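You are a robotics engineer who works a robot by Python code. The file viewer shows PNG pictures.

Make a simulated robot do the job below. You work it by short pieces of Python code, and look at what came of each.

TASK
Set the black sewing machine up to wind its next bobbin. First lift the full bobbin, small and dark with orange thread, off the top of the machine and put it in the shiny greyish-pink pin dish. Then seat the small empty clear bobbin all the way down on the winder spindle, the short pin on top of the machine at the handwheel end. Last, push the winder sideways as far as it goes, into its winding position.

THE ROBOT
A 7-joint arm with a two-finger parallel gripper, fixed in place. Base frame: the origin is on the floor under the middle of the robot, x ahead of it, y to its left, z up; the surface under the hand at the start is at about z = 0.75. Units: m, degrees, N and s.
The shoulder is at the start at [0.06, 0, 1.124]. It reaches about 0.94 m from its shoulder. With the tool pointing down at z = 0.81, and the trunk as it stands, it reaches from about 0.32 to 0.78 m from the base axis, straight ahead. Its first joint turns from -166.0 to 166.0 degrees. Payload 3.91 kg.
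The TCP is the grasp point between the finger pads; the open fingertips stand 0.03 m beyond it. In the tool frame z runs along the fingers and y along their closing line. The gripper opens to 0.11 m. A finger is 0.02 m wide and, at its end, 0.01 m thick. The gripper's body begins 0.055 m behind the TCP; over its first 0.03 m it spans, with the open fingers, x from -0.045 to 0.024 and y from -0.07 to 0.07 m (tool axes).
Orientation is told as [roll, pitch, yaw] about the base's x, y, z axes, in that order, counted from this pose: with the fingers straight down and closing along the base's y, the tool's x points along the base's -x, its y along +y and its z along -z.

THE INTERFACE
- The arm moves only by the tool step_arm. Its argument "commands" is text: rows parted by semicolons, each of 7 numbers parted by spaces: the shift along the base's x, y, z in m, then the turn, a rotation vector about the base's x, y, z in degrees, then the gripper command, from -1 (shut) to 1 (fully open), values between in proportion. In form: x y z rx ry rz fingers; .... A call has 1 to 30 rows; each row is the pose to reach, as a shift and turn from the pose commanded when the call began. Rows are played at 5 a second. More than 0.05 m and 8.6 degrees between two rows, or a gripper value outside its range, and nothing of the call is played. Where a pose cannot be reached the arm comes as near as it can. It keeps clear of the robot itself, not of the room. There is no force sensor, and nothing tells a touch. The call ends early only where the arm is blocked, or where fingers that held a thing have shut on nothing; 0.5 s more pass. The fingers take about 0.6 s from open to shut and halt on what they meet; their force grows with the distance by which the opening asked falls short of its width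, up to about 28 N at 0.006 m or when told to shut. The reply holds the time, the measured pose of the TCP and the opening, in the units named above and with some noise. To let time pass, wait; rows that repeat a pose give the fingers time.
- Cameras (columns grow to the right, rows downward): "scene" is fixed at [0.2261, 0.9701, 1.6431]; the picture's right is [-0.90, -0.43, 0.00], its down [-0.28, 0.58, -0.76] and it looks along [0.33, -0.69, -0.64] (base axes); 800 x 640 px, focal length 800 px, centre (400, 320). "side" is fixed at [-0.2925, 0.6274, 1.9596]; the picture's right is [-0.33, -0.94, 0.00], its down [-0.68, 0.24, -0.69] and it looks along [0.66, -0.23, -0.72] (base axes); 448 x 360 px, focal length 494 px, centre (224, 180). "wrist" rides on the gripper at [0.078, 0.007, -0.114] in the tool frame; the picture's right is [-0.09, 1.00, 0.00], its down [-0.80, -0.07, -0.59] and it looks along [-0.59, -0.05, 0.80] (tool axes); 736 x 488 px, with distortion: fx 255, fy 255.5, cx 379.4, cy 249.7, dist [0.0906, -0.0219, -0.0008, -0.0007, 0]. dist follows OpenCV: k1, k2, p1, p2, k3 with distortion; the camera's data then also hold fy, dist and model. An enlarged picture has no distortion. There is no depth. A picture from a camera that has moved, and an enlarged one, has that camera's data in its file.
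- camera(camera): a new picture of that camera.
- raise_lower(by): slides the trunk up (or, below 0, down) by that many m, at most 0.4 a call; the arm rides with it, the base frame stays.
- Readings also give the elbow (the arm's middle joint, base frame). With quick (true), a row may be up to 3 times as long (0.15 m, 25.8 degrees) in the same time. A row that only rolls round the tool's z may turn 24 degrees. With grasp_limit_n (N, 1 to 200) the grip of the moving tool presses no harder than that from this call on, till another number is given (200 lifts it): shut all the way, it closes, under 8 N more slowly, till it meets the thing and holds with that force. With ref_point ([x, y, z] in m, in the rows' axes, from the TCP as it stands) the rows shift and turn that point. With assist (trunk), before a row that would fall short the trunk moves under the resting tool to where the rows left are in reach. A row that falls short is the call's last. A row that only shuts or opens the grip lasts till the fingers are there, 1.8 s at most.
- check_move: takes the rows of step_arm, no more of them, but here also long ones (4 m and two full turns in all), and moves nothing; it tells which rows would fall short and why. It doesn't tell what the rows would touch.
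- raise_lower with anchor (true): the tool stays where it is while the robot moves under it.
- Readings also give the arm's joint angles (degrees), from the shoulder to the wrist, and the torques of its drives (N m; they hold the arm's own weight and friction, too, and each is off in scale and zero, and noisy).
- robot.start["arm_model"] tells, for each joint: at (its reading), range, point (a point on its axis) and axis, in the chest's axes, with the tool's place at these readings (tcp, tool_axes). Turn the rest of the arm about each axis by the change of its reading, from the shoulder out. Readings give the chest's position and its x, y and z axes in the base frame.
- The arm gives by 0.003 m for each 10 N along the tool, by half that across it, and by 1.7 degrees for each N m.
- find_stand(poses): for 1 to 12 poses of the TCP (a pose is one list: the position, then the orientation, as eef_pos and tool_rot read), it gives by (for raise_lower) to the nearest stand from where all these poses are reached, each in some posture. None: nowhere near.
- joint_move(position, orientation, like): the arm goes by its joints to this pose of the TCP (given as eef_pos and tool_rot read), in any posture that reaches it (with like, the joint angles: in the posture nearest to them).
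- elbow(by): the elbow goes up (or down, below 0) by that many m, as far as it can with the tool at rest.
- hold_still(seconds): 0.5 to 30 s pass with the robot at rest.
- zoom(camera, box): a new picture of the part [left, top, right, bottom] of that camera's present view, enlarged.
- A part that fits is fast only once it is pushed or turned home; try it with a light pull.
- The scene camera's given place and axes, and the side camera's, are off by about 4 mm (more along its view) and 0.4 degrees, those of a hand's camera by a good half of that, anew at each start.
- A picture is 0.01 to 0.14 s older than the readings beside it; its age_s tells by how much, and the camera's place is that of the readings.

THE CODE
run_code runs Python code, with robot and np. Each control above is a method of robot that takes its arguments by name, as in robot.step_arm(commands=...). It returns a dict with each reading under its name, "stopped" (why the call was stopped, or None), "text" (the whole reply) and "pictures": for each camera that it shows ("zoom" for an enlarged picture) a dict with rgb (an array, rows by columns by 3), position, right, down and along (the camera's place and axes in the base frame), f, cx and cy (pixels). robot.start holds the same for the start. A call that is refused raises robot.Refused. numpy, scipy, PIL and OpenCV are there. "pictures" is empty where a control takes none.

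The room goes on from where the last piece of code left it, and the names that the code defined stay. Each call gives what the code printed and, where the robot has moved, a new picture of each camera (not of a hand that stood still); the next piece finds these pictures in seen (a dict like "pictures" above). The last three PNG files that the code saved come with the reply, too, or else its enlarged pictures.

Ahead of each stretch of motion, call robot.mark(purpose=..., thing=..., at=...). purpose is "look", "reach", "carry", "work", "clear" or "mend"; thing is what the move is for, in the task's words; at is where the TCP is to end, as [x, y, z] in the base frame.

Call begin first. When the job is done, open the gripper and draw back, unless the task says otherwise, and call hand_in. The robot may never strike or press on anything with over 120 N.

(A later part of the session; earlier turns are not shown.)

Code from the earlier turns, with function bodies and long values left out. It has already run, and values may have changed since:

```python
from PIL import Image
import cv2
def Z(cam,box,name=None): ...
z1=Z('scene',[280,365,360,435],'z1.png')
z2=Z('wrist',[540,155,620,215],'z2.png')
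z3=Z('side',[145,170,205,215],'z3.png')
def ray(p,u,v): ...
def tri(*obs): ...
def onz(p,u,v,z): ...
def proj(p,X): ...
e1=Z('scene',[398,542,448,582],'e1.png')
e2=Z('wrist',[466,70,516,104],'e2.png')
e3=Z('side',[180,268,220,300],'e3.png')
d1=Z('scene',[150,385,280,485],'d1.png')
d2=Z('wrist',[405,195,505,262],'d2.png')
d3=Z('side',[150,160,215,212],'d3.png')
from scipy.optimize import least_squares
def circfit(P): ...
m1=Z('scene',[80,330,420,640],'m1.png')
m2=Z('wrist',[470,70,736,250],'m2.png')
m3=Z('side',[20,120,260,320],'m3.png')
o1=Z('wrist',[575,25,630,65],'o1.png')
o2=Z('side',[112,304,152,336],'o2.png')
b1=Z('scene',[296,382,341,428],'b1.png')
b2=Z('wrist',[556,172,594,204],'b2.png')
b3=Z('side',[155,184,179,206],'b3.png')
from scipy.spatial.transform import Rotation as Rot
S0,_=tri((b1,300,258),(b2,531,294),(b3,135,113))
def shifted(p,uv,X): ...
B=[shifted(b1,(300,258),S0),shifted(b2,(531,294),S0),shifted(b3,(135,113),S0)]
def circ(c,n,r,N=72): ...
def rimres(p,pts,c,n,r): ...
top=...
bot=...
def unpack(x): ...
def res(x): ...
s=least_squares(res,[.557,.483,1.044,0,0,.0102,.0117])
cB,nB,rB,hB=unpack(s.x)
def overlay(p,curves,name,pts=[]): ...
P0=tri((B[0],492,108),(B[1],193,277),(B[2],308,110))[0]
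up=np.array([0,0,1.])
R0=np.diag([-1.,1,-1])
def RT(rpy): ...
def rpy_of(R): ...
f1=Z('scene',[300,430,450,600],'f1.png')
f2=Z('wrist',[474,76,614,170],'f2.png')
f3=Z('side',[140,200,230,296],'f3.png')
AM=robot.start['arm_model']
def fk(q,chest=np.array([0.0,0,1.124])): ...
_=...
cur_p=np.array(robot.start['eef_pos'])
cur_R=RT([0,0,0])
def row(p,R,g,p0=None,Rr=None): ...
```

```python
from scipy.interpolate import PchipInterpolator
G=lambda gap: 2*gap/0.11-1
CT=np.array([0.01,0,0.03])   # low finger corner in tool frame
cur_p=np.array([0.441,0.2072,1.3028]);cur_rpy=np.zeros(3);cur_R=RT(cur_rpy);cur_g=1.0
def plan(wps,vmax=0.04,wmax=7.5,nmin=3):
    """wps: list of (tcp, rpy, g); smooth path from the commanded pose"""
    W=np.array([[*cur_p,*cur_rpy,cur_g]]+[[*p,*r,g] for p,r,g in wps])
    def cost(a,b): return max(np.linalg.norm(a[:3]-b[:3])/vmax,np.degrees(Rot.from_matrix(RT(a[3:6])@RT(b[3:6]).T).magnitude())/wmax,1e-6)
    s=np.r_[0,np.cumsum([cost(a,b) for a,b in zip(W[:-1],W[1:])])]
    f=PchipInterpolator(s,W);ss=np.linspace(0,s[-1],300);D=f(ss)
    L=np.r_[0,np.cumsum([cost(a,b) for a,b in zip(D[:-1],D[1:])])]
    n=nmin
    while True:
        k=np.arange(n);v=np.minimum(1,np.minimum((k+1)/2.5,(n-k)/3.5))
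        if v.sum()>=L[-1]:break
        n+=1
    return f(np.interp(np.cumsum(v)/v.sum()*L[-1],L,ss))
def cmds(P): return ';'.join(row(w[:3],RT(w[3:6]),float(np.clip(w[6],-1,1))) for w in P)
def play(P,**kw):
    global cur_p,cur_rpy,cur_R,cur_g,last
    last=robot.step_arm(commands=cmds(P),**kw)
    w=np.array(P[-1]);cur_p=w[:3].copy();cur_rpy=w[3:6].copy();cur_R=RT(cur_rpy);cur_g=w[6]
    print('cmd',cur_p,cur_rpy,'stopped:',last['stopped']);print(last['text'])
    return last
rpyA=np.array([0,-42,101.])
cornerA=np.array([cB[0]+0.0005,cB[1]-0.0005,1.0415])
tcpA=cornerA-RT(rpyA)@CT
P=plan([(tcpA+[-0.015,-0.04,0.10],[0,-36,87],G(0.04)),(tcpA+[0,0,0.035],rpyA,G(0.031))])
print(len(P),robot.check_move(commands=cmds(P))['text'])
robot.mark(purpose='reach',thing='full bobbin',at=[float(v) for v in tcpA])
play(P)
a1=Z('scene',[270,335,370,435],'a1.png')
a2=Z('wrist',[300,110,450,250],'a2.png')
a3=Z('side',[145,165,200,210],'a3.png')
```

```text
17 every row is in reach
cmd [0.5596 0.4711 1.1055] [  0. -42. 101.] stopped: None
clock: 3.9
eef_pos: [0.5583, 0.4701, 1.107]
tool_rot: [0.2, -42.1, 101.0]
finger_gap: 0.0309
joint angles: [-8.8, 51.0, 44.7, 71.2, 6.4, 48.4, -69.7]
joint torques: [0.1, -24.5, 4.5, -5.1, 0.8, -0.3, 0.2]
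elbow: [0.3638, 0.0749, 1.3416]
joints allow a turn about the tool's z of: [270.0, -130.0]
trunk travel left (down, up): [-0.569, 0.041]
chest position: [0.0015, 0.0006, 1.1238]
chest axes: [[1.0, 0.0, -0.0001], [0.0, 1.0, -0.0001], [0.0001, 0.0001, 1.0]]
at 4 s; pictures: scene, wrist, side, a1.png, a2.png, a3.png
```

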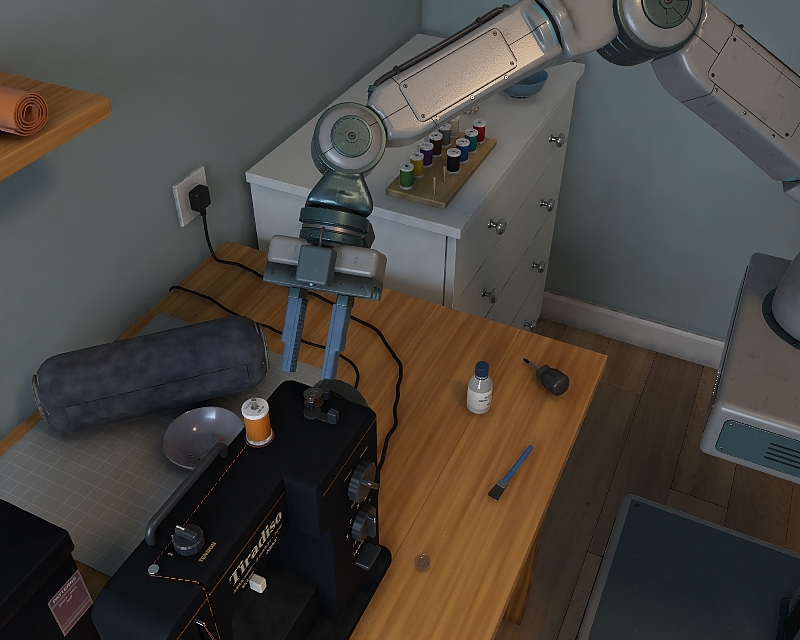

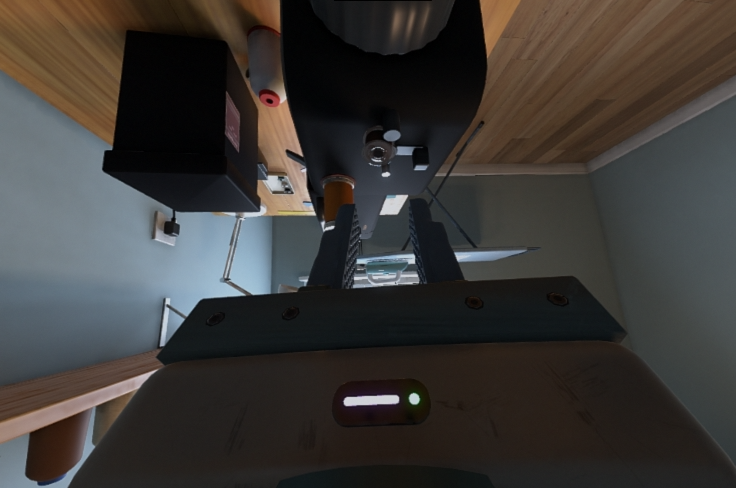

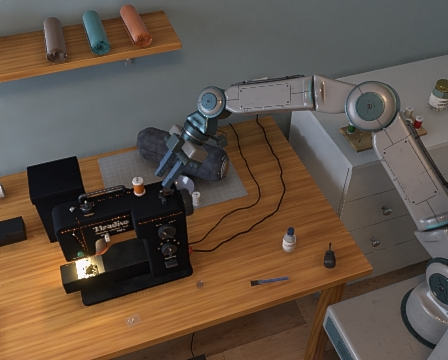

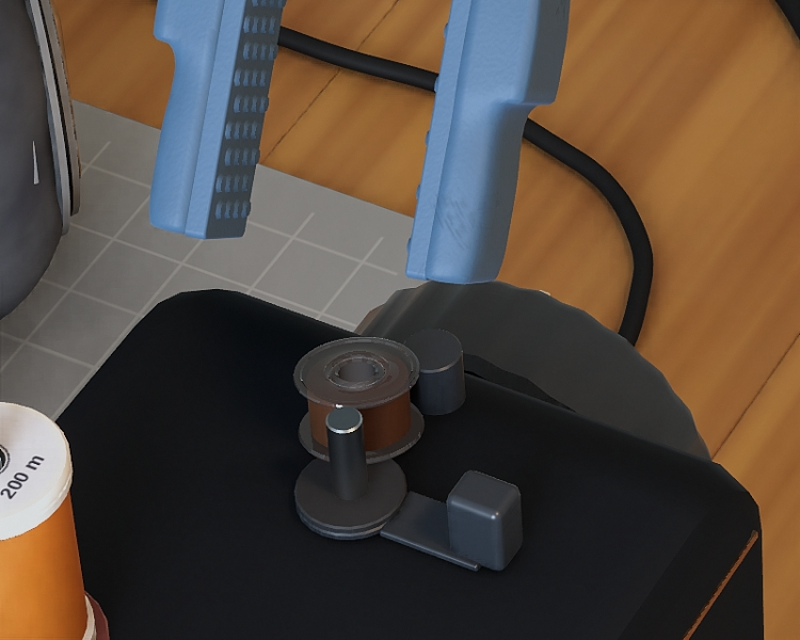

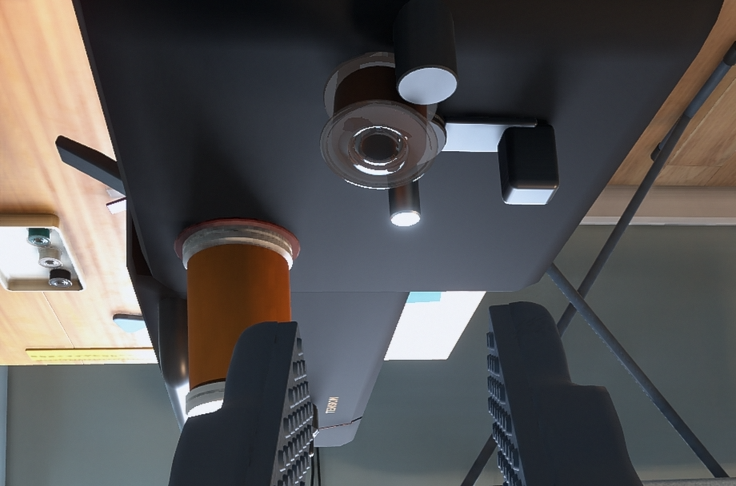

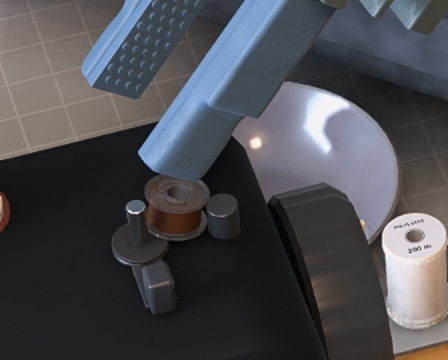

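```python
stA=last
g1=Z('scene',[278,350,340,400],'g1.png')
g2=Z('wrist',[335,185,435,245],'g2.png')
g3=Z('side',[152,169,182,193],'g3.png')
Image.fromarray(np.clip((g2['rgb']/255.)**0.6*255,0,255).astype(np.uint8)).save('g2.png')
for p in (stA['pictures'].get('wrist'),seen['wrist'],a2,g2):
    if p: print({a:b for a,b in p.items() if a!='rgb'})
r=robot.camera(camera='wrist');print(r['text'],r.keys())
```

```text
{'position': array([0.5769, 0.3361, 1.1386]), 'right': array([-0.9897, -0.1276,  0.0645]), 'down': array([0.0369, 0.207 , 0.9776]), 'along': array([-0.1381,  0.97  , -0.2002]), 'f': 255.0, 'cx': 379.4, 'cy': 249.7, 'fy': 255.5, 'dist': array([ 0.0906, -0.0219, -0.0008, -0.0007,  0.    ]), 'model': 'radial', 'age_s': 0.035}
{'position': array([0.5769, 0.3361, 1.1386]), 'right': array([-0.9897, -0.1276,  0.0645]), 'down': array([0.0369, 0.207 , 0.9776]), 'along': array([-0.1381,  0.97  , -0.2002]), 'f': 910.1, 'cx': 383.2, 'cy': 485.2, 'age_s': 0.035}
{'position': array([0.5769, 0.3361, 1.1386]), 'right': array([-0.9897, -0.1276,  0.0645]), 'down': array([0.0369, 0.207 , 0.9776]), 'along': array([-0.1381,  0.97  , -0.2002]), 'f': 1883.7, 'cx': 326.9, 'cy': 497.3, 'age_s': 0.035}
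taken dict_keys(['stopped', 'text', 'taken', 'pictures'])
at 4 s; pictures: g1.png, g3.png, g2.png
```

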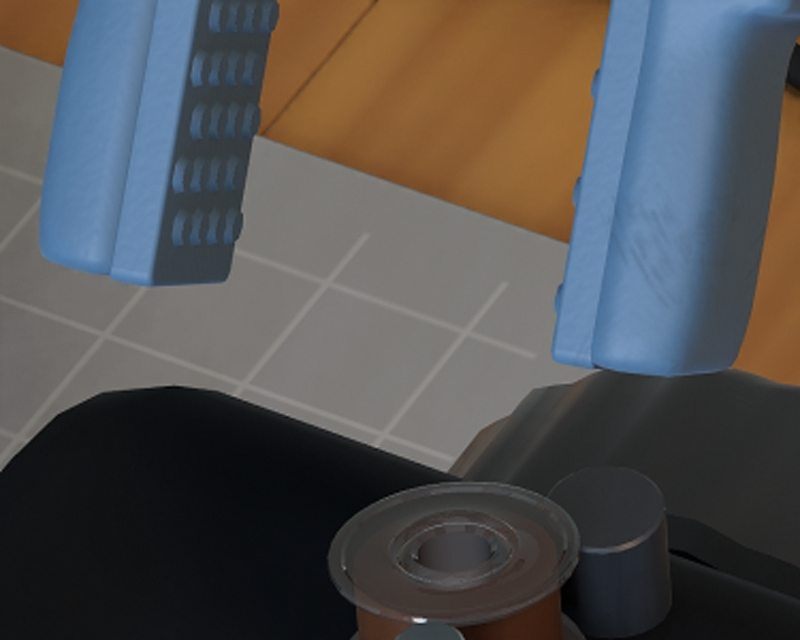

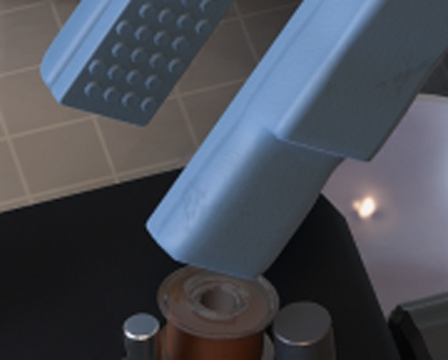

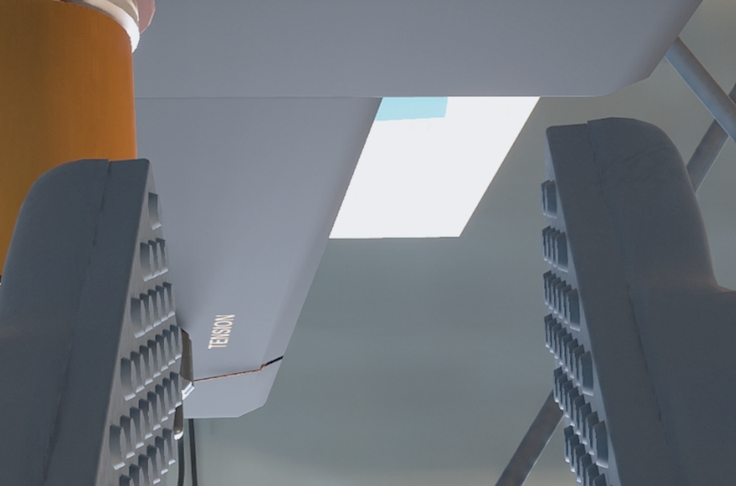

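```python
ST={'0':robot.start,'A':stA}
OBS=[]  # (name, cam, station, pic, u, v, sigma_px)
def add(name,cam,st,p,u,v,s=1.5): OBS.append((name,cam,st,{k:w for k,w in p.items() if k!='rgb'},u,v,s))
def add3(name,*os_):
    for cam,o in zip(('scene','wrist','side'),os_):
        if o: add(name,cam,'0',*o)
add3('S',(b1,300,258),(b2,531,294),(b3,135,113))
add3('P',(b1,492,108),(b2,193,277),(b3,308,110))
add3('Btop',(b1,327,154),(b2,321,343),(b3,218,85))
add3('K',(z1,520,430,3),(z2,459,137,3),(z3,145,232,2))
add3('Etop',(e1,392,298),(e2,371,255),(e3,220,174))
add3('Ebot',(e1,388,380),(e2,346,247),(e3,222,199))
for n,a,b in [('red',(440,347),(329,251)),('blue',(389,326),(326,281)),('white',(258,449),(432,285)),('yellow',(305,467),(435,257))]: add3(n,(d1,*a),(d2,*b))
add3('wspool',None,(d2,289,195),(d3,319,238))
add3('pin',(d1,638,103),(m2,455,403),(m3,220,104))
add3('guide',(m1,201,493),(m2,712,331),(m3,102,159))
add3('cover',None,(o1,383,265),(o2,214,182))
add3('dial1',(f1,381,204),(f2,590,242),(f3,146,124))
add3('dial2',(f1,399,340),(f2,428,199),(f3,168,186))
add('S','wrist','A',a2,405,218,1);add('P','wrist','A',a2,427,86,1);add('Btop','wrist','A',a2,379,145,1.5);add('K','wrist','A',a2,529,196,2)
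add((-1,-1),'scene','A',g1,150,287,2);add((1,-1),'scene','A',g1,229,282,2);add((-1,1),'scene','A',g1,552,361,2)
add((-1,-1),'side','A',g3,61,104);add((1,-1),'side','A',g3,145,127)
add((1,-1),'wrist','A',g2,149,159,2);add((1,1),'wrist','A',g2,546,126,2)
def corr(p,c,sp=None):
    q=dict(p);A=np.array([p['right'],p['down'],p['along']],float).T
    pos=np.array(p['position'])+A@c[:3];A=A@Rot.from_rotvec(c[3:]).as_matrix()
    if sp is not None:
        t,d=sp;Rd=Rot.from_rotvec(d[3:]).as_matrix();pos=t+Rd@(pos-t)+d[:3];A=Rd@A
    q.update(position=pos,right=A[:,0],down=A[:,1],along=A[:,2]);return q
def BA(verbose=True):
    global CAL,LM,SD,FG
    names=sorted({o[0] for o in OBS if isinstance(o[0],str)});sts=list(ST);cams=['scene','side','wrist']
    X0=[tri(*[(o[3],o[4],o[5]) for o in OBS if o[0]==n])[0] for n in names]
    def un(x):
        C=dict(zip(cams,x[:18].reshape(3,6)));fg=x[18:21];D=dict(zip(sts,x[21:21+6*len(sts)].reshape(-1,6)));L=dict(zip(names,x[21+6*len(sts):].reshape(-1,3)));return C,fg,D,L
    def res(x):
        C,fg,D,L=un(x);r=[]
        for n,cam,st,p,u,v,s in OBS:
            t=np.array(ST[st]['eef_pos'])
            q=corr(p,C[cam],(t,D[st]) if cam=='wrist' else None)
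            if isinstance(n,str): X=L[n]
            else: X=t+D[st][:3]+Rot.from_rotvec(D[st][3:]).as_matrix()@RT(ST[st]['tool_rot'])@np.array([n[0]*(0.01+fg[0]),n[1]*(ST[st]['finger_gap']/2+fg[1]),0.03+fg[2]])
            r+=list((proj(q,X)[0]-[u,v])/s)
        for c in cams:
            k=0.55 if c=='wrist' else 1
            r+=list(C[c][:3]/(k*np.array([.003,.003,.005])))+list(C[c][3:]/(k*np.radians(.3)))
        r+=list(fg/[.001,.001,.001])
        for s in sts: r+=list(D[s][:3]/.0004)+list(D[s][3:]/np.radians(.08))
        return np.array(r)
    s=least_squares(res,np.r_[np.zeros(21+6*len(sts)),np.ravel(X0)],x_scale=1e-3)
    CAL,FG,SD,LM=un(s.x);sig=un(np.sqrt(np.diag(np.linalg.inv(s.jac.T@s.jac))))
    if verbose:
        print('rms',np.sqrt(np.mean(s.fun[:2*len(OBS)]**2)),'FG',FG)
        for c in cams: print(c,CAL[c][:3],np.degrees(CAL[c][3:]))
        for n in names: print(n,LM[n],sig[3][n])
        for k in sts: print(k,SD[k][:3],np.degrees(SD[k][3:]))
        for o,e in zip(OBS,s.fun[:2*len(OBS)].reshape(-1,2)):
            if np.abs(e).max()>2: print('big',o[:3],e)
def cal(p,cam,st=None):
    return corr(p,CAL[cam],(np.array(ST[st]['eef_pos']),SD[st]) if st else None)
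BA()
```

```text
rms 0.5425515521967017 FG [-0.0004  0.001  -0.0004]
scene [ 0.0003 -0.0019 -0.002 ] [-0.1862  0.1275 -0.3292]
side [0.0013 0.0004 0.0012] [0.1687 0.1736 0.1534]
wrist [-0.0033  0.0005  0.0009] [ 0.0426  0.0285 -0.1772]
Btop [0.5571 0.4794 1.049 ] [0.0004 0.0006 0.0008]
Ebot [0.4433 0.4388 0.7511] [0.0008 0.001  0.0017]
Etop [0.4433 0.4387 0.7625] [0.0008 0.0009 0.0017]
K [0.5249 0.4942 1.0493] [0.0005 0.0007 0.0009]
P [0.5504 0.4669 1.0456] [0.0004 0.0006 0.0008]
S [0.5505 0.4939 1.0545] [0.0004 0.0007 0.0008]
blue [0.8038 0.3818 0.761 ] [0.0016 0.0012 0.0022]
cover [0.402  0.6434 0.7525] [0.0009 0.0012 0.0019]
dial1 [0.4756 0.5116 0.9808] [0.0006 0.0008 0.001 ]
dial2 [0.4758 0.5028 0.9076] [0.0007 0.0009 0.0013]
guide [0.5781 0.7133 1.0405] [0.0009 0.0011 0.0011]
pin [0.5829 0.5438 1.0874] [0.0006 0.0008 0.0009]
red [0.7891 0.3819 0.761 ] [0.0015 0.0012 0.0022]
white [0.8089 0.4259 0.7612] [0.0015 0.0012 0.0022]
wspool [0.7395 0.3556 0.796 ] [0.002  0.0011 0.0028]
yellow [0.7956 0.4257 0.7613] [0.0015 0.0012 0.0021]
0 [-0.0002  0.0001  0.    ] [0.0024 0.0166 0.034 ]
A [ 0.0002 -0.0001 -0.    ] [-0.0068 -0.0071  0.0015]
big ('K', 'wrist', '0') [0.1914 3.1528]
at 4 s; pictures: none, as the robot has not moved
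```

```python
cornerA=np.array([0.5568,0.4808,1.0410])
tcpA=cornerA-RT(rpyA)@CT
off=np.array(last['eef_pos'])+SD['A'][:3]-cur_p;print(off,tcpA)
robot.mark(purpose='reach',thing='full bobbin',at=[float(v) for v in tcpA])
P=plan([(tcpA-off*0.8,rpyA,G(0.031))],vmax=0.012)
P[:,:2]=cur_p[:2]+(P[-1,:2]-cur_p[:2])*np.minimum(1,(np.arange(len(P))+1)/2)[:,None]
play(P);stB=last
a1=Z('scene',[278,365,353,428],'a1.png')
a2=Z('wrist',[330,165,440,245],'a2.png')
a3=Z('side',[150,174,186,204],'a3.png')
```

```text
[-0.0011 -0.001   0.0015] [0.5592 0.4684 1.07  ]
cmd [0.5601 0.4692 1.0688] [  0. -42. 101.] stopped: None
clock: 5.6
eef_pos: [0.5614, 0.4683, 1.0673]
tool_rot: [0.2, -42.1, 100.9]
finger_gap: 0.0309
joint angles: [-8.4, 53.8, 44.4, 73.2, 5.9, 44.8, -71.7]
joint torques: [-0.31, -24.79, 4.51, -5.14, 0.69, -0.16, 0.19]
elbow: [0.3799, 0.0737, 1.326]
joints allow a turn about the tool's z of: [270.0, -130.0]
trunk travel left (down, up): [-0.569, 0.041]
chest position: [0.0014, 0.0007, 1.1237]
chest axes: [[1.0, 0.0, 0.0], [0.0, 1.0, -0.0001], [0.0, 0.0001, 1.0]]
at 6 s; pictures: scene, wrist, side, a1.png, a2.png, a3.png
```

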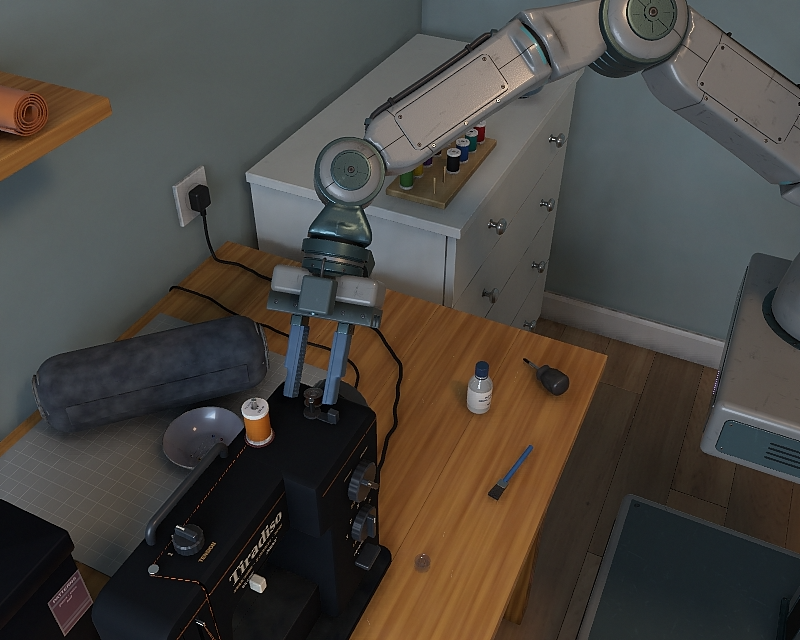

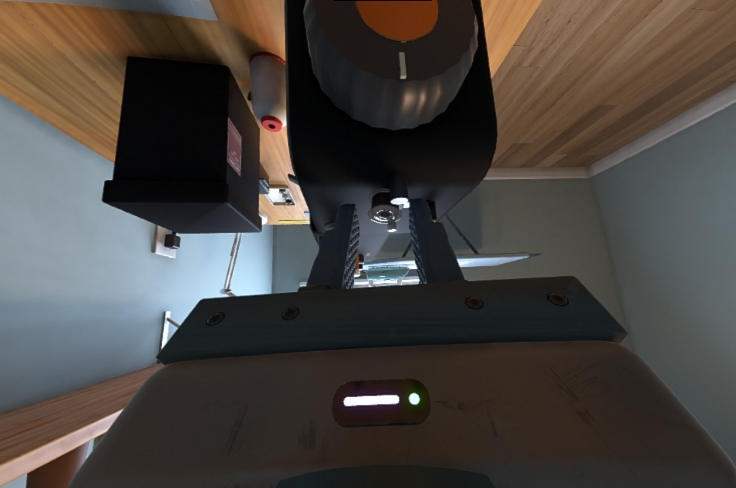

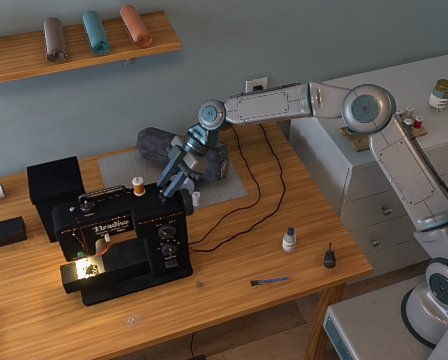

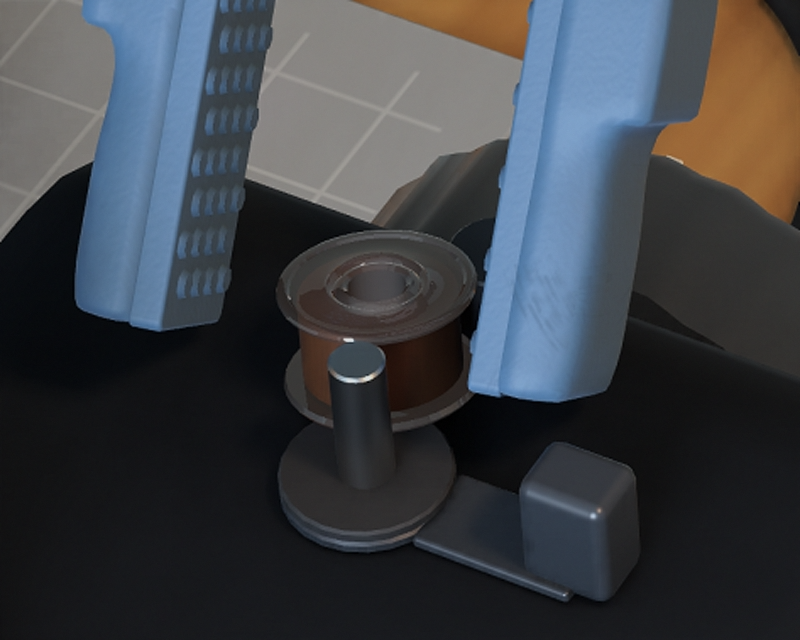

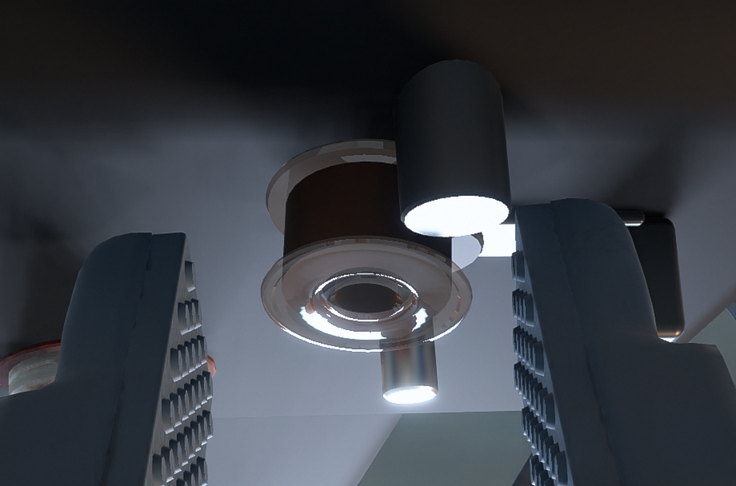

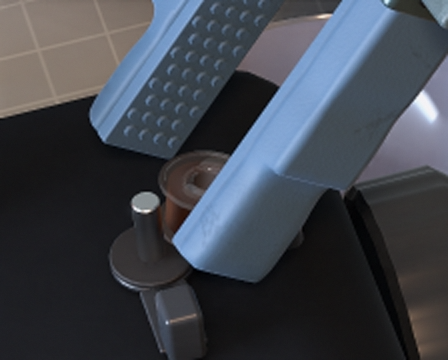

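```python
ST['B']=stB
add('S','wrist','B',a2,410,395,1);add('P','wrist','B',a2,457,216,1.5);add('Btop','wrist','B',a2,367,298,2)
add((-1,-1),'scene','B',a1,160,332,2);add((1,-1),'scene','B',a1,219,322,2);add((-1,1),'scene','B',a1,468,391,2)
add((-1,-1),'side','B',a3,103,143);add((1,-1),'side','B',a3,169,160)
OBS=[o for o in OBS if not(o[0]=='K' and o[1]=='wrist' and o[2]=='0')]
BA()
def tool(X,st):
    return RT(ST[st]['tool_rot']).T@(np.array(X)-np.array(ST[st]['eef_pos'])-SD[st][:3])
for n in ('Btop','S','P'): print(n,tool(LM[n],'B'))
print('corner',np.array(stB['eef_pos'])+SD['B'][:3]+RT(stB['tool_rot'])@CT)
pp=np.array([tool(x,'B') for x in circ(LM['P'],up,.005)]);print('stop min tool x',pp[:,0].min())
```

```text
rms 0.6679153910433636 FG [-0.0003  0.001  -0.001 ]
scene [ 0.     -0.0021 -0.0011] [-0.1912  0.1174 -0.3519]
side [0.0002 0.0002 0.0028] [0.1689 0.2192 0.1835]
wrist [-0.0031  0.0003  0.0015] [ 0.0315  0.0362 -0.2318]
Btop [0.5574 0.4794 1.0491] [0.0003 0.0006 0.0007]
Ebot [0.4436 0.4388 0.7517] [0.0007 0.0009 0.0015]
Etop [0.4436 0.4387 0.763 ] [0.0007 0.0009 0.0015]
K [0.5257 0.494  1.0495] [0.0004 0.0007 0.0008]
P [0.5507 0.4669 1.0458] [0.0003 0.0006 0.0007]
S [0.5508 0.4939 1.0547] [0.0003 0.0006 0.0007]
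blue [0.8038 0.382  0.7614] [0.0014 0.0011 0.0019]
cover [0.4024 0.6431 0.7533] [0.0007 0.0011 0.0016]
dial1 [0.476  0.5115 0.9811] [0.0005 0.0007 0.0009]
dial2 [0.4761 0.5027 0.908 ] [0.0006 0.0008 0.0011]
guide [0.5783 0.713  1.0407] [0.0008 0.001  0.001 ]
pin [0.5831 0.5438 1.0875] [0.0005 0.0007 0.0008]
red [0.7892 0.3821 0.7614] [0.0013 0.0011 0.0019]
white [0.8088 0.4261 0.7616] [0.0014 0.0011 0.0019]
wspool [0.7391 0.3555 0.797 ] [0.0019 0.001  0.0026]
yellow [0.7956 0.4259 0.7618] [0.0013 0.0011 0.0019]
0 [0.     0.0001 0.0003] [ 0.042   0.0159 -0.0083]
A [ 0.0004  0.0003 -0.0002] [ 0.0178 -0.0444  0.0029]
B [-0.0004 -0.0004 -0.0001] [ 0.0062 -0.0313  0.023 ]
big ((-1, -1), 'side', 'A') [-2.1356 -0.6345]
big ((1, -1), 'side', 'B') [2.8804 0.8728]
Btop [0.0033 0.0013 0.0214]
S [-0.012   0.0049  0.0277]
P [0.0137 0.0102 0.0166]
corner [0.5585 0.4804 1.0383]
stop min tool x 0.009994631850732868
at 6 s; pictures: none, as the robot has not moved
```

```python
t=cur_p+[-0.0012,0.0006,0.002]
play(np.array([[*t,*rpyA,G(0.026)]]))
ST['tmp']=last;SD['tmp']=np.zeros(6)
pp=np.array([tool(x,'tmp') for x in circ(LM['P'],up,.005)]);bt=tool(LM['Btop'],'tmp');print('stop min tool x',pp[:,0].min(),bt)
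del ST['tmp']
if pp[:,0].min()>0.0108 and bt[0]<0.0068:
    play(np.array([[*t,*rpyA,-1]]),grasp_limit_n=12)
a1=Z('scene',[278,365,353,428],'a1.png')
a2=Z('wrist',[330,165,440,245],'a2.png')
a3=Z('side',[150,174,186,204],'a3.png')
```

```text
cmd [0.5589 0.4698 1.0708] [  0. -42. 101.] stopped: None
clock: 6.2
eef_pos: [0.5587, 0.4704, 1.0724]
tool_rot: [0.2, -42.0, 100.9]
finger_gap: 0.026
joint angles: [-8.6, 53.5, 44.4, 73.2, 6.0, 44.8, -71.4]
joint torques: [-0.42, -23.89, 4.48, -5.12, 0.67, -0.16, 0.15]
elbow: [0.375, 0.073, 1.3286]
joints allow a turn about the tool's z of: [270.0, -130.0]
trunk travel left (down, up): [-0.569, 0.041]
chest position: [0.0016, 0.0007, 1.1237]
chest axes: [[1.0, 0.0, -0.0002], [0.0, 1.0, -0.0002], [0.0002, 0.0002, 1.0]]
stop min tool x 0.015539122606846026 [ 0.0088 -0.0005  0.0233]
at 6 s; pictures: scene, wrist, side, a1.png, a2.png, a3.png
```

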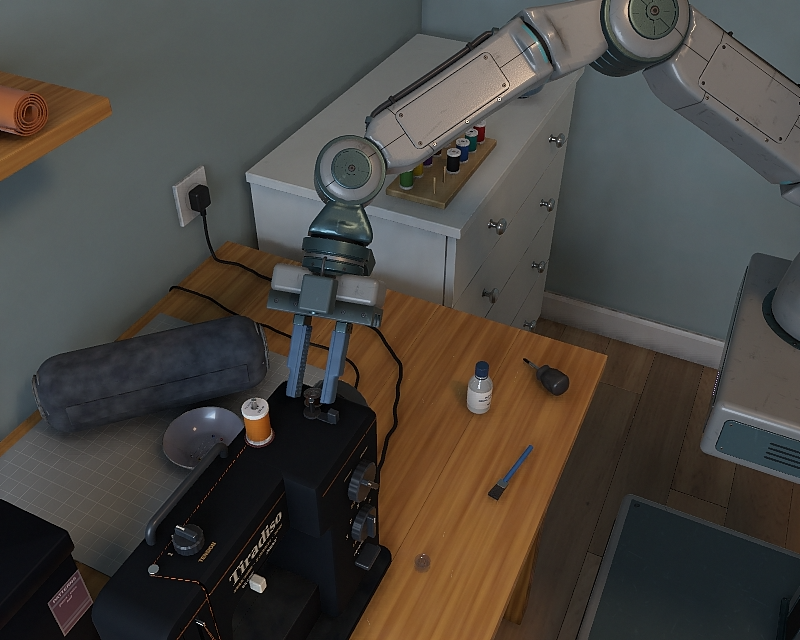

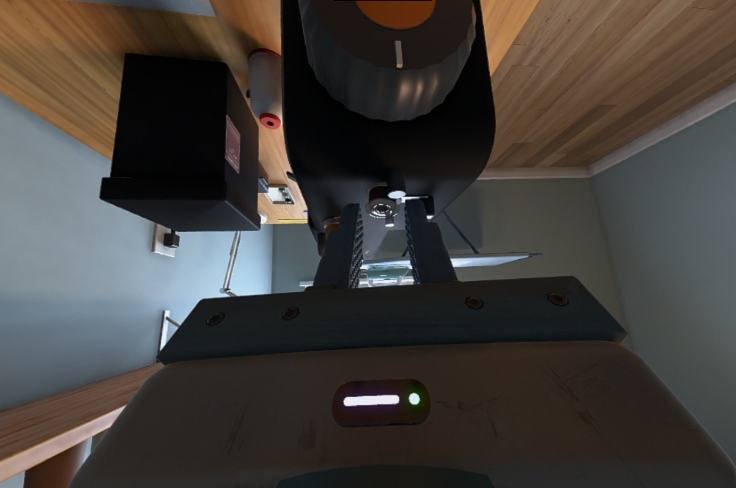

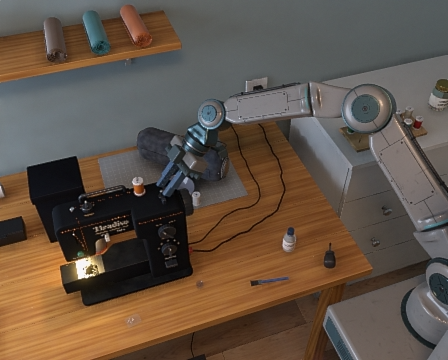

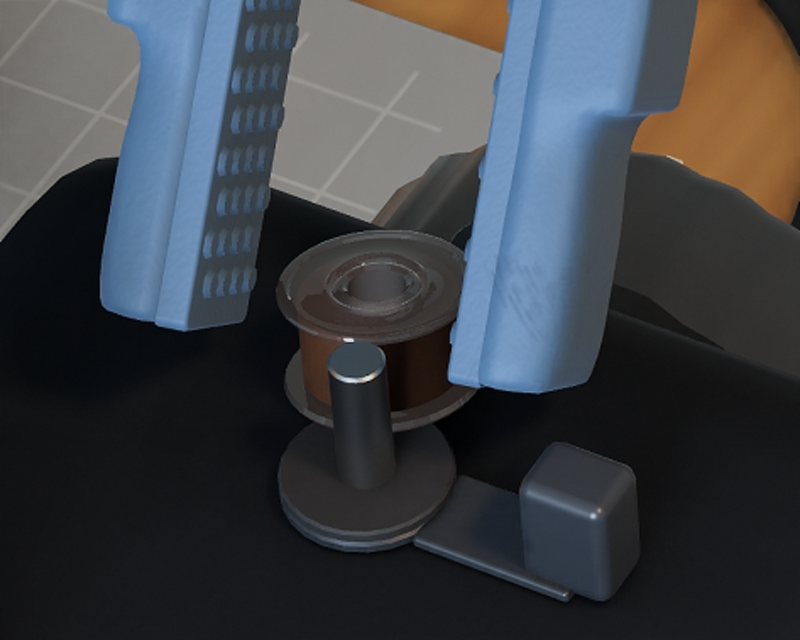

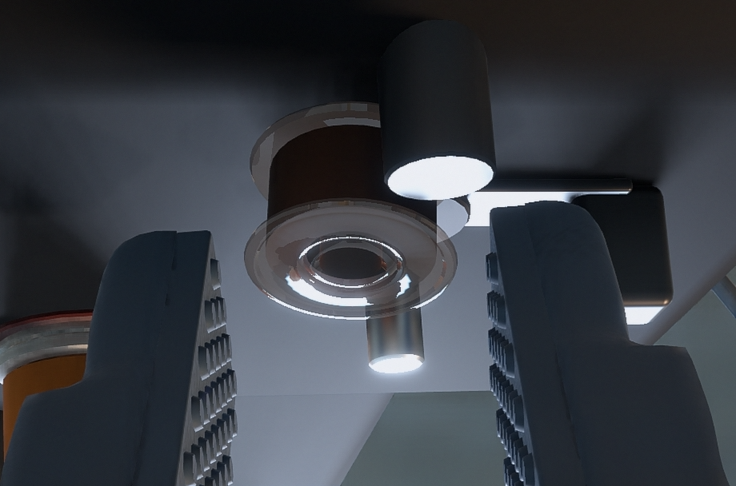

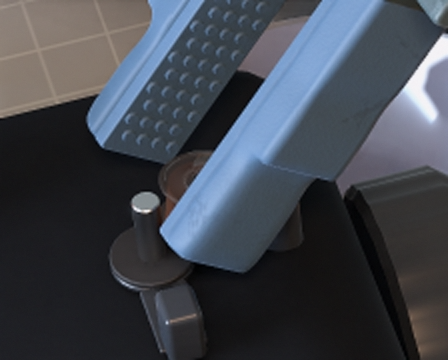

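```python
t=cur_p+[0.0002,-0.0022,-0.0006]
play(np.array([[*t,*rpyA,G(0.026)]]))
ST['tmp']=last;SD['tmp']=np.zeros(6)
pp=np.array([tool(x,'tmp') for x in circ(LM['P'],up,.005)]);bt=tool(LM['Btop'],'tmp');print('stop min tool x',pp[:,0].min(),bt)
del ST['tmp']
if pp[:,0].min()>0.0103 and bt[0]<0.0072:
    play(np.array([[*t,*rpyA,-1]]),grasp_limit_n=12)
a1=Z('scene',[278,365,353,428],'a1.png')
a2=Z('wrist',[330,165,440,245],'a2.png')
a3=Z('side',[150,174,186,204],'a3.png')
```

```text
cmd [0.5591 0.4676 1.0702] [  0. -42. 101.] stopped: None
clock: 6.8
eef_pos: [0.5583, 0.4688, 1.0704]
tool_rot: [0.2, -42.1, 100.9]
finger_gap: 0.026
joint angles: [-8.3, 53.5, 44.5, 73.6, 6.0, 44.7, -71.7]
joint torques: [-0.21, -24.38, 4.4, -5.17, 0.7, -0.12, 0.12]
elbow: [0.3778, 0.0732, 1.3281]
joints allow a turn about the tool's z of: [270.0, -130.0]
trunk travel left (down, up): [-0.569, 0.041]
chest position: [0.0015, 0.0006, 1.1237]
chest axes: [[1.0, 0.0, -0.0001], [0.0, 1.0, -0.0001], [0.0001, 0.0001, 1.0]]
stop min tool x 0.013126703506459374 [ 0.0064 -0.0012  0.0228]
cmd [0.5591 0.4676 1.0702] [  0. -42. 101.] stopped: None
clock: 7.6
eef_pos: [0.5588, 0.4682, 1.0696]
tool_rot: [0.3, -42.1, 100.9]
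finger_gap: 0.0193
joint angles: [-8.2, 53.5, 44.5, 73.5, 6.0, 44.7, -71.7]
joint torques: [-0.68, -24.1, 4.28, -5.14, 0.56, -0.11, 0.23]
elbow: [0.3719, 0.0738, 1.3267]
joints allow a turn about the tool's z of: [270.0, -130.0]
trunk travel left (down, up): [-0.569, 0.041]
chest position: [0.0014, 0.0006, 1.1237]
chest axes: [[1.0, 0.0, 0.0], [0.0, 1.0, -0.0001], [0.0, 0.0001, 1.0]]
at 8 s; pictures: scene, wrist, side, a1.png, a2.png, a3.png
```

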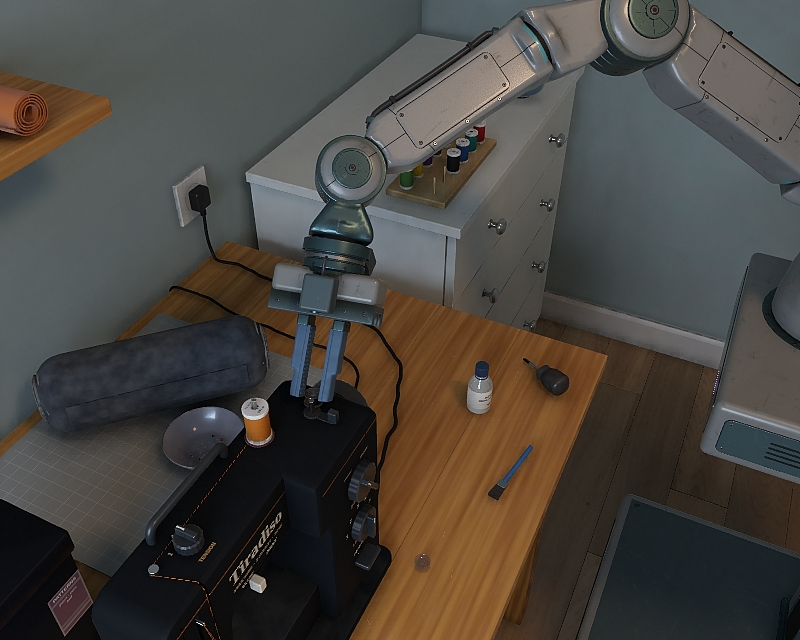

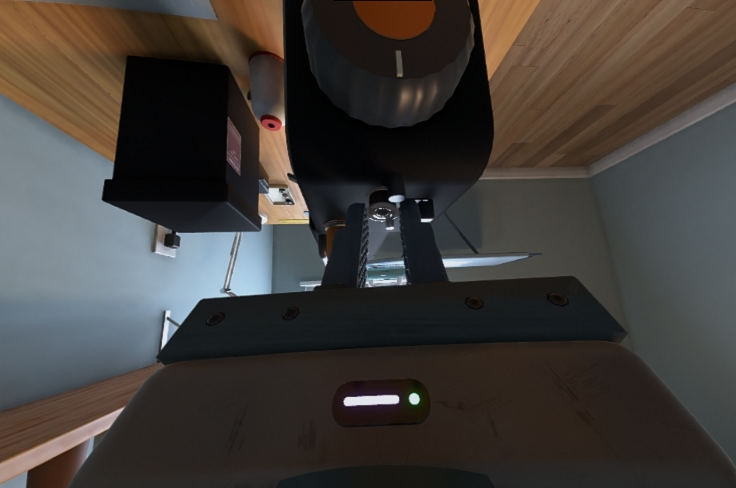

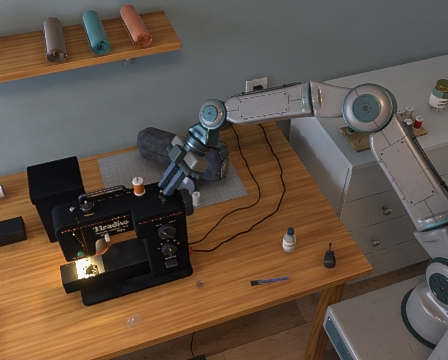

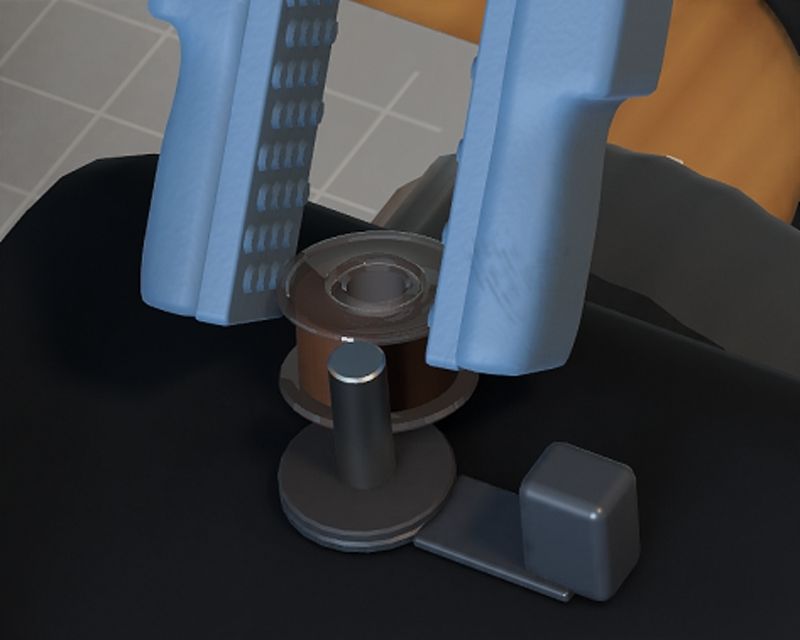

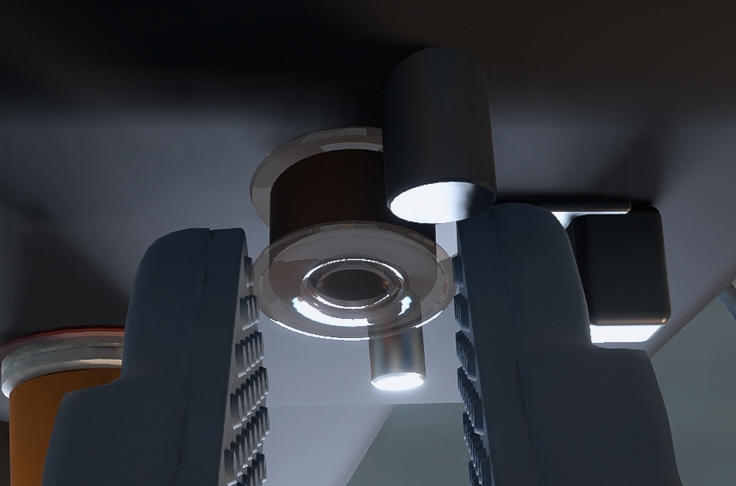

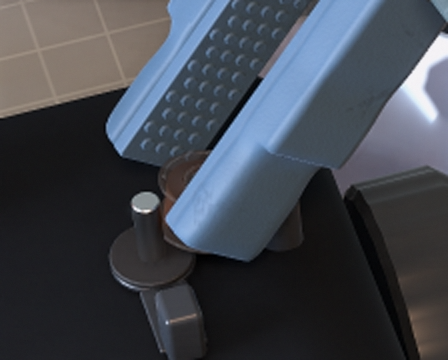

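```python
BT=np.array([0.0056,0,0.0225])  # bobbin top centre in the tool frame
rpyD=np.array([0,-42,29.])
dishB=np.array([0.796,0.403,0.7595+0.0135])
tcpD=dishB-RT(rpyD)@BT
p_s=cur_p.copy()
lift=np.array([[*(p_s+d),*rpyA,-1] for d in ([0.0005,0.0002,0.004],[0.0018,0.0004,0.013],[0.003,0,0.026])])
cur_p=lift[-1,:3].copy()
P=plan([(p_s+[0.03,-0.004,0.05],[0,-42,93],-1),([0.70,0.43,1.10],[0,-42,52],-1),([0.772,0.40,0.96],[0,-42,30],-1),(tcpD+[0,0,0.035],rpyD,-1)])
cur_p=p_s
P=np.r_[lift,P]
def boxd(X,lo,hi): return np.linalg.norm(np.maximum(0,np.maximum(np.array(lo)-X,X-np.array(hi))),axis=-1)
BOX={'machine':([0.497,0.445,0.75],[0.615,0.80,1.036]),'wheel':([0.515,0.412,0.95],[0.595,0.45,1.04]),'dials':([0.474,0.478,0.825],[0.5,0.53,0.995]),'spool':([0.567,0.528,1.03],[0.599,0.56,1.088]),'wspool':([0.725,0.341,0.75],[0.754,0.37,0.798]),'base':([0.477,0.435,0.75],[0.64,0.8,0.77]),'bottle':([0.46,0.13,0.75],[0.5,0.17,0.84])}
gr=lambda a,b,c: np.array(np.meshgrid(a,b,c)).reshape(3,-1).T
HAND=[(gr(np.linspace(-.024,.024,5),np.linspace(-.07,.07,15),[-.055,-.085,-.11]),0.0),(gr([-.045],np.linspace(-.07,.07,15),[-.055,-.085,-.11]),0.0),(np.array([[.078,.007,-.114],[.09,.007,-.13]]),.03),(gr([0],[0],[-.13,-.16,-.205]),.055)]
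def clear(P):
    out={}
    for n,(lo,hi) in BOX.items():
        out[n]=round(float(min((boxd(w[:3]+X@RT(w[3:6]).T,lo,hi)-r).min() for w in P for X,r in HAND)),3)
    return out
print(len(P),clear(P),clear([[*tcpD,*rpyD,0]]) if 0 else clear(np.array([[*tcpD,*rpyD,0]])))
print(robot.check_move(commands=cmds(np.r_[P,[[*tcpD,*rpyD,-1]]]))['text'])
print(P)
```

```text
20 {'machine': 0.051, 'wheel': 0.051, 'dials': 0.129, 'spool': 0.079, 'wspool': 0.055, 'base': 0.105, 'bottle': 0.189} {'machine': 0.065, 'wheel': 0.053, 'dials': 0.167, 'spool': 0.169, 'wspool': 0.02, 'base': 0.081, 'bottle': 0.188}
every row is in reach
[[  0.5596   0.4678   1.0742   0.     -42.     101.      -1.    ]
 [  0.5609   0.468    1.0832   0.     -42.     101.      -1.    ]
 [  0.5621   0.4676   1.0962   0.     -42.     101.      -1.    ]
 [  0.572    0.4663   1.1074   0.     -42.      98.162   -1.    ]
 [  0.5907   0.4633   1.1202   0.     -42.      92.4789  -1.    ]
 [  0.6113   0.4588   1.1195   0.     -42.      85.3749  -1.    ]
 [  0.6304   0.4536   1.1176   0.     -42.      78.2708  -1.    ]
 [  0.6486   0.448    1.1146   0.     -42.      71.1667  -1.    ]
 [  0.6668   0.4419   1.1105   0.     -42.      64.0627  -1.    ]
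 [  0.6857   0.4351   1.1049   0.     -42.      56.9587  -1.    ]
 [  0.7065   0.4276   1.0963   0.     -42.      49.8549  -1.    ]
 [  0.7276   0.4187   1.0711   0.     -42.      42.8283  -1.    ]
 [  0.7453   0.4108   1.0386   0.     -42.      37.1179  -1.    ]
 [  0.7595   0.4045   1.0041   0.     -42.      32.8181  -1.    ]
 [  0.7703   0.4004   0.968    0.     -42.      30.2119  -1.    ]
 [  0.7771   0.3991   0.9308   0.     -42.      29.6095  -1.    ]
 [  0.7824   0.3983   0.8933   0.     -42.      29.2471  -1.    ]
 [  0.7854   0.3979   0.8609   0.     -42.      29.0626  -1.    ]
 [  0.7863   0.3977   0.8393   0.     -42.      29.007   -1.    ]
 [  0.7865   0.3977   0.8285   0.     -42.      29.      -1.    ]]
at 8 s; pictures: scene, wrist, side
```

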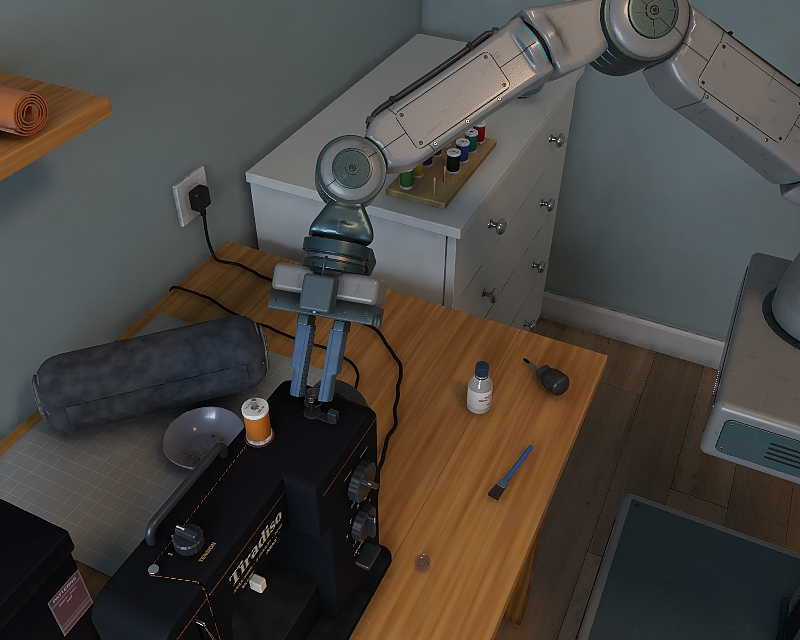

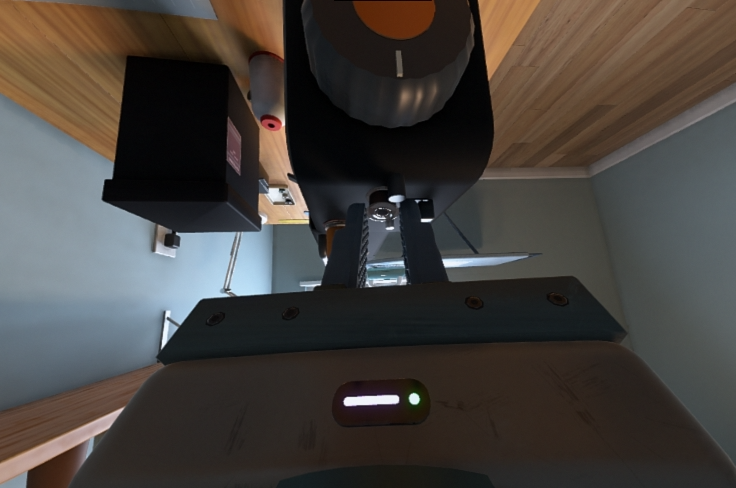

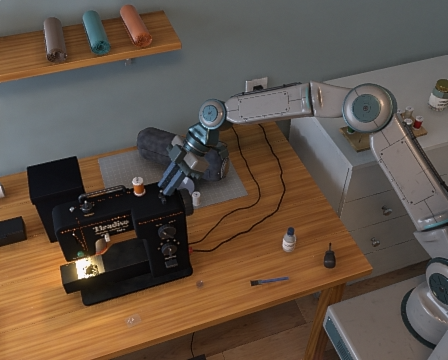

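```python
robot.mark(purpose='carry',thing='full bobbin to the pin dish',at=[float(v) for v in tcpD])
play(P);stC=last
a1=Z('scene',[160,385,270,475],'a1.png')
a2=Z('wrist',[290,90,480,240],'a2.png')
a3=Z('side',[160,155,225,210],'a3.png')
```

```text
cmd [0.7865 0.3977 0.8285] [  0. -42.  29.] stopped: None
clock: 12.1
eef_pos: [0.784, 0.3973, 0.8261]
tool_rot: [0.3, -42.1, 28.8]
finger_gap: 0.0193
joint angles: [-29.2, 80.4, -1.5, 44.7, 6.0, 12.9, -4.7]
joint torques: [-1.17, -30.14, 0.31, -5.85, 0.01, -0.62, 0.23]
elbow: [0.3945, 0.1848, 1.149]
joints allow a turn about the tool's z of: [210.0, -210.0]
trunk travel left (down, up): [-0.569, 0.041]
chest position: [0.0014, 0.0007, 1.1237]
chest axes: [[1.0, 0.0, 0.0], [0.0, 1.0, -0.0002], [0.0, 0.0002, 1.0]]
at 12 s; pictures: scene, wrist, side, a1.png, a2.png, a3.png
```

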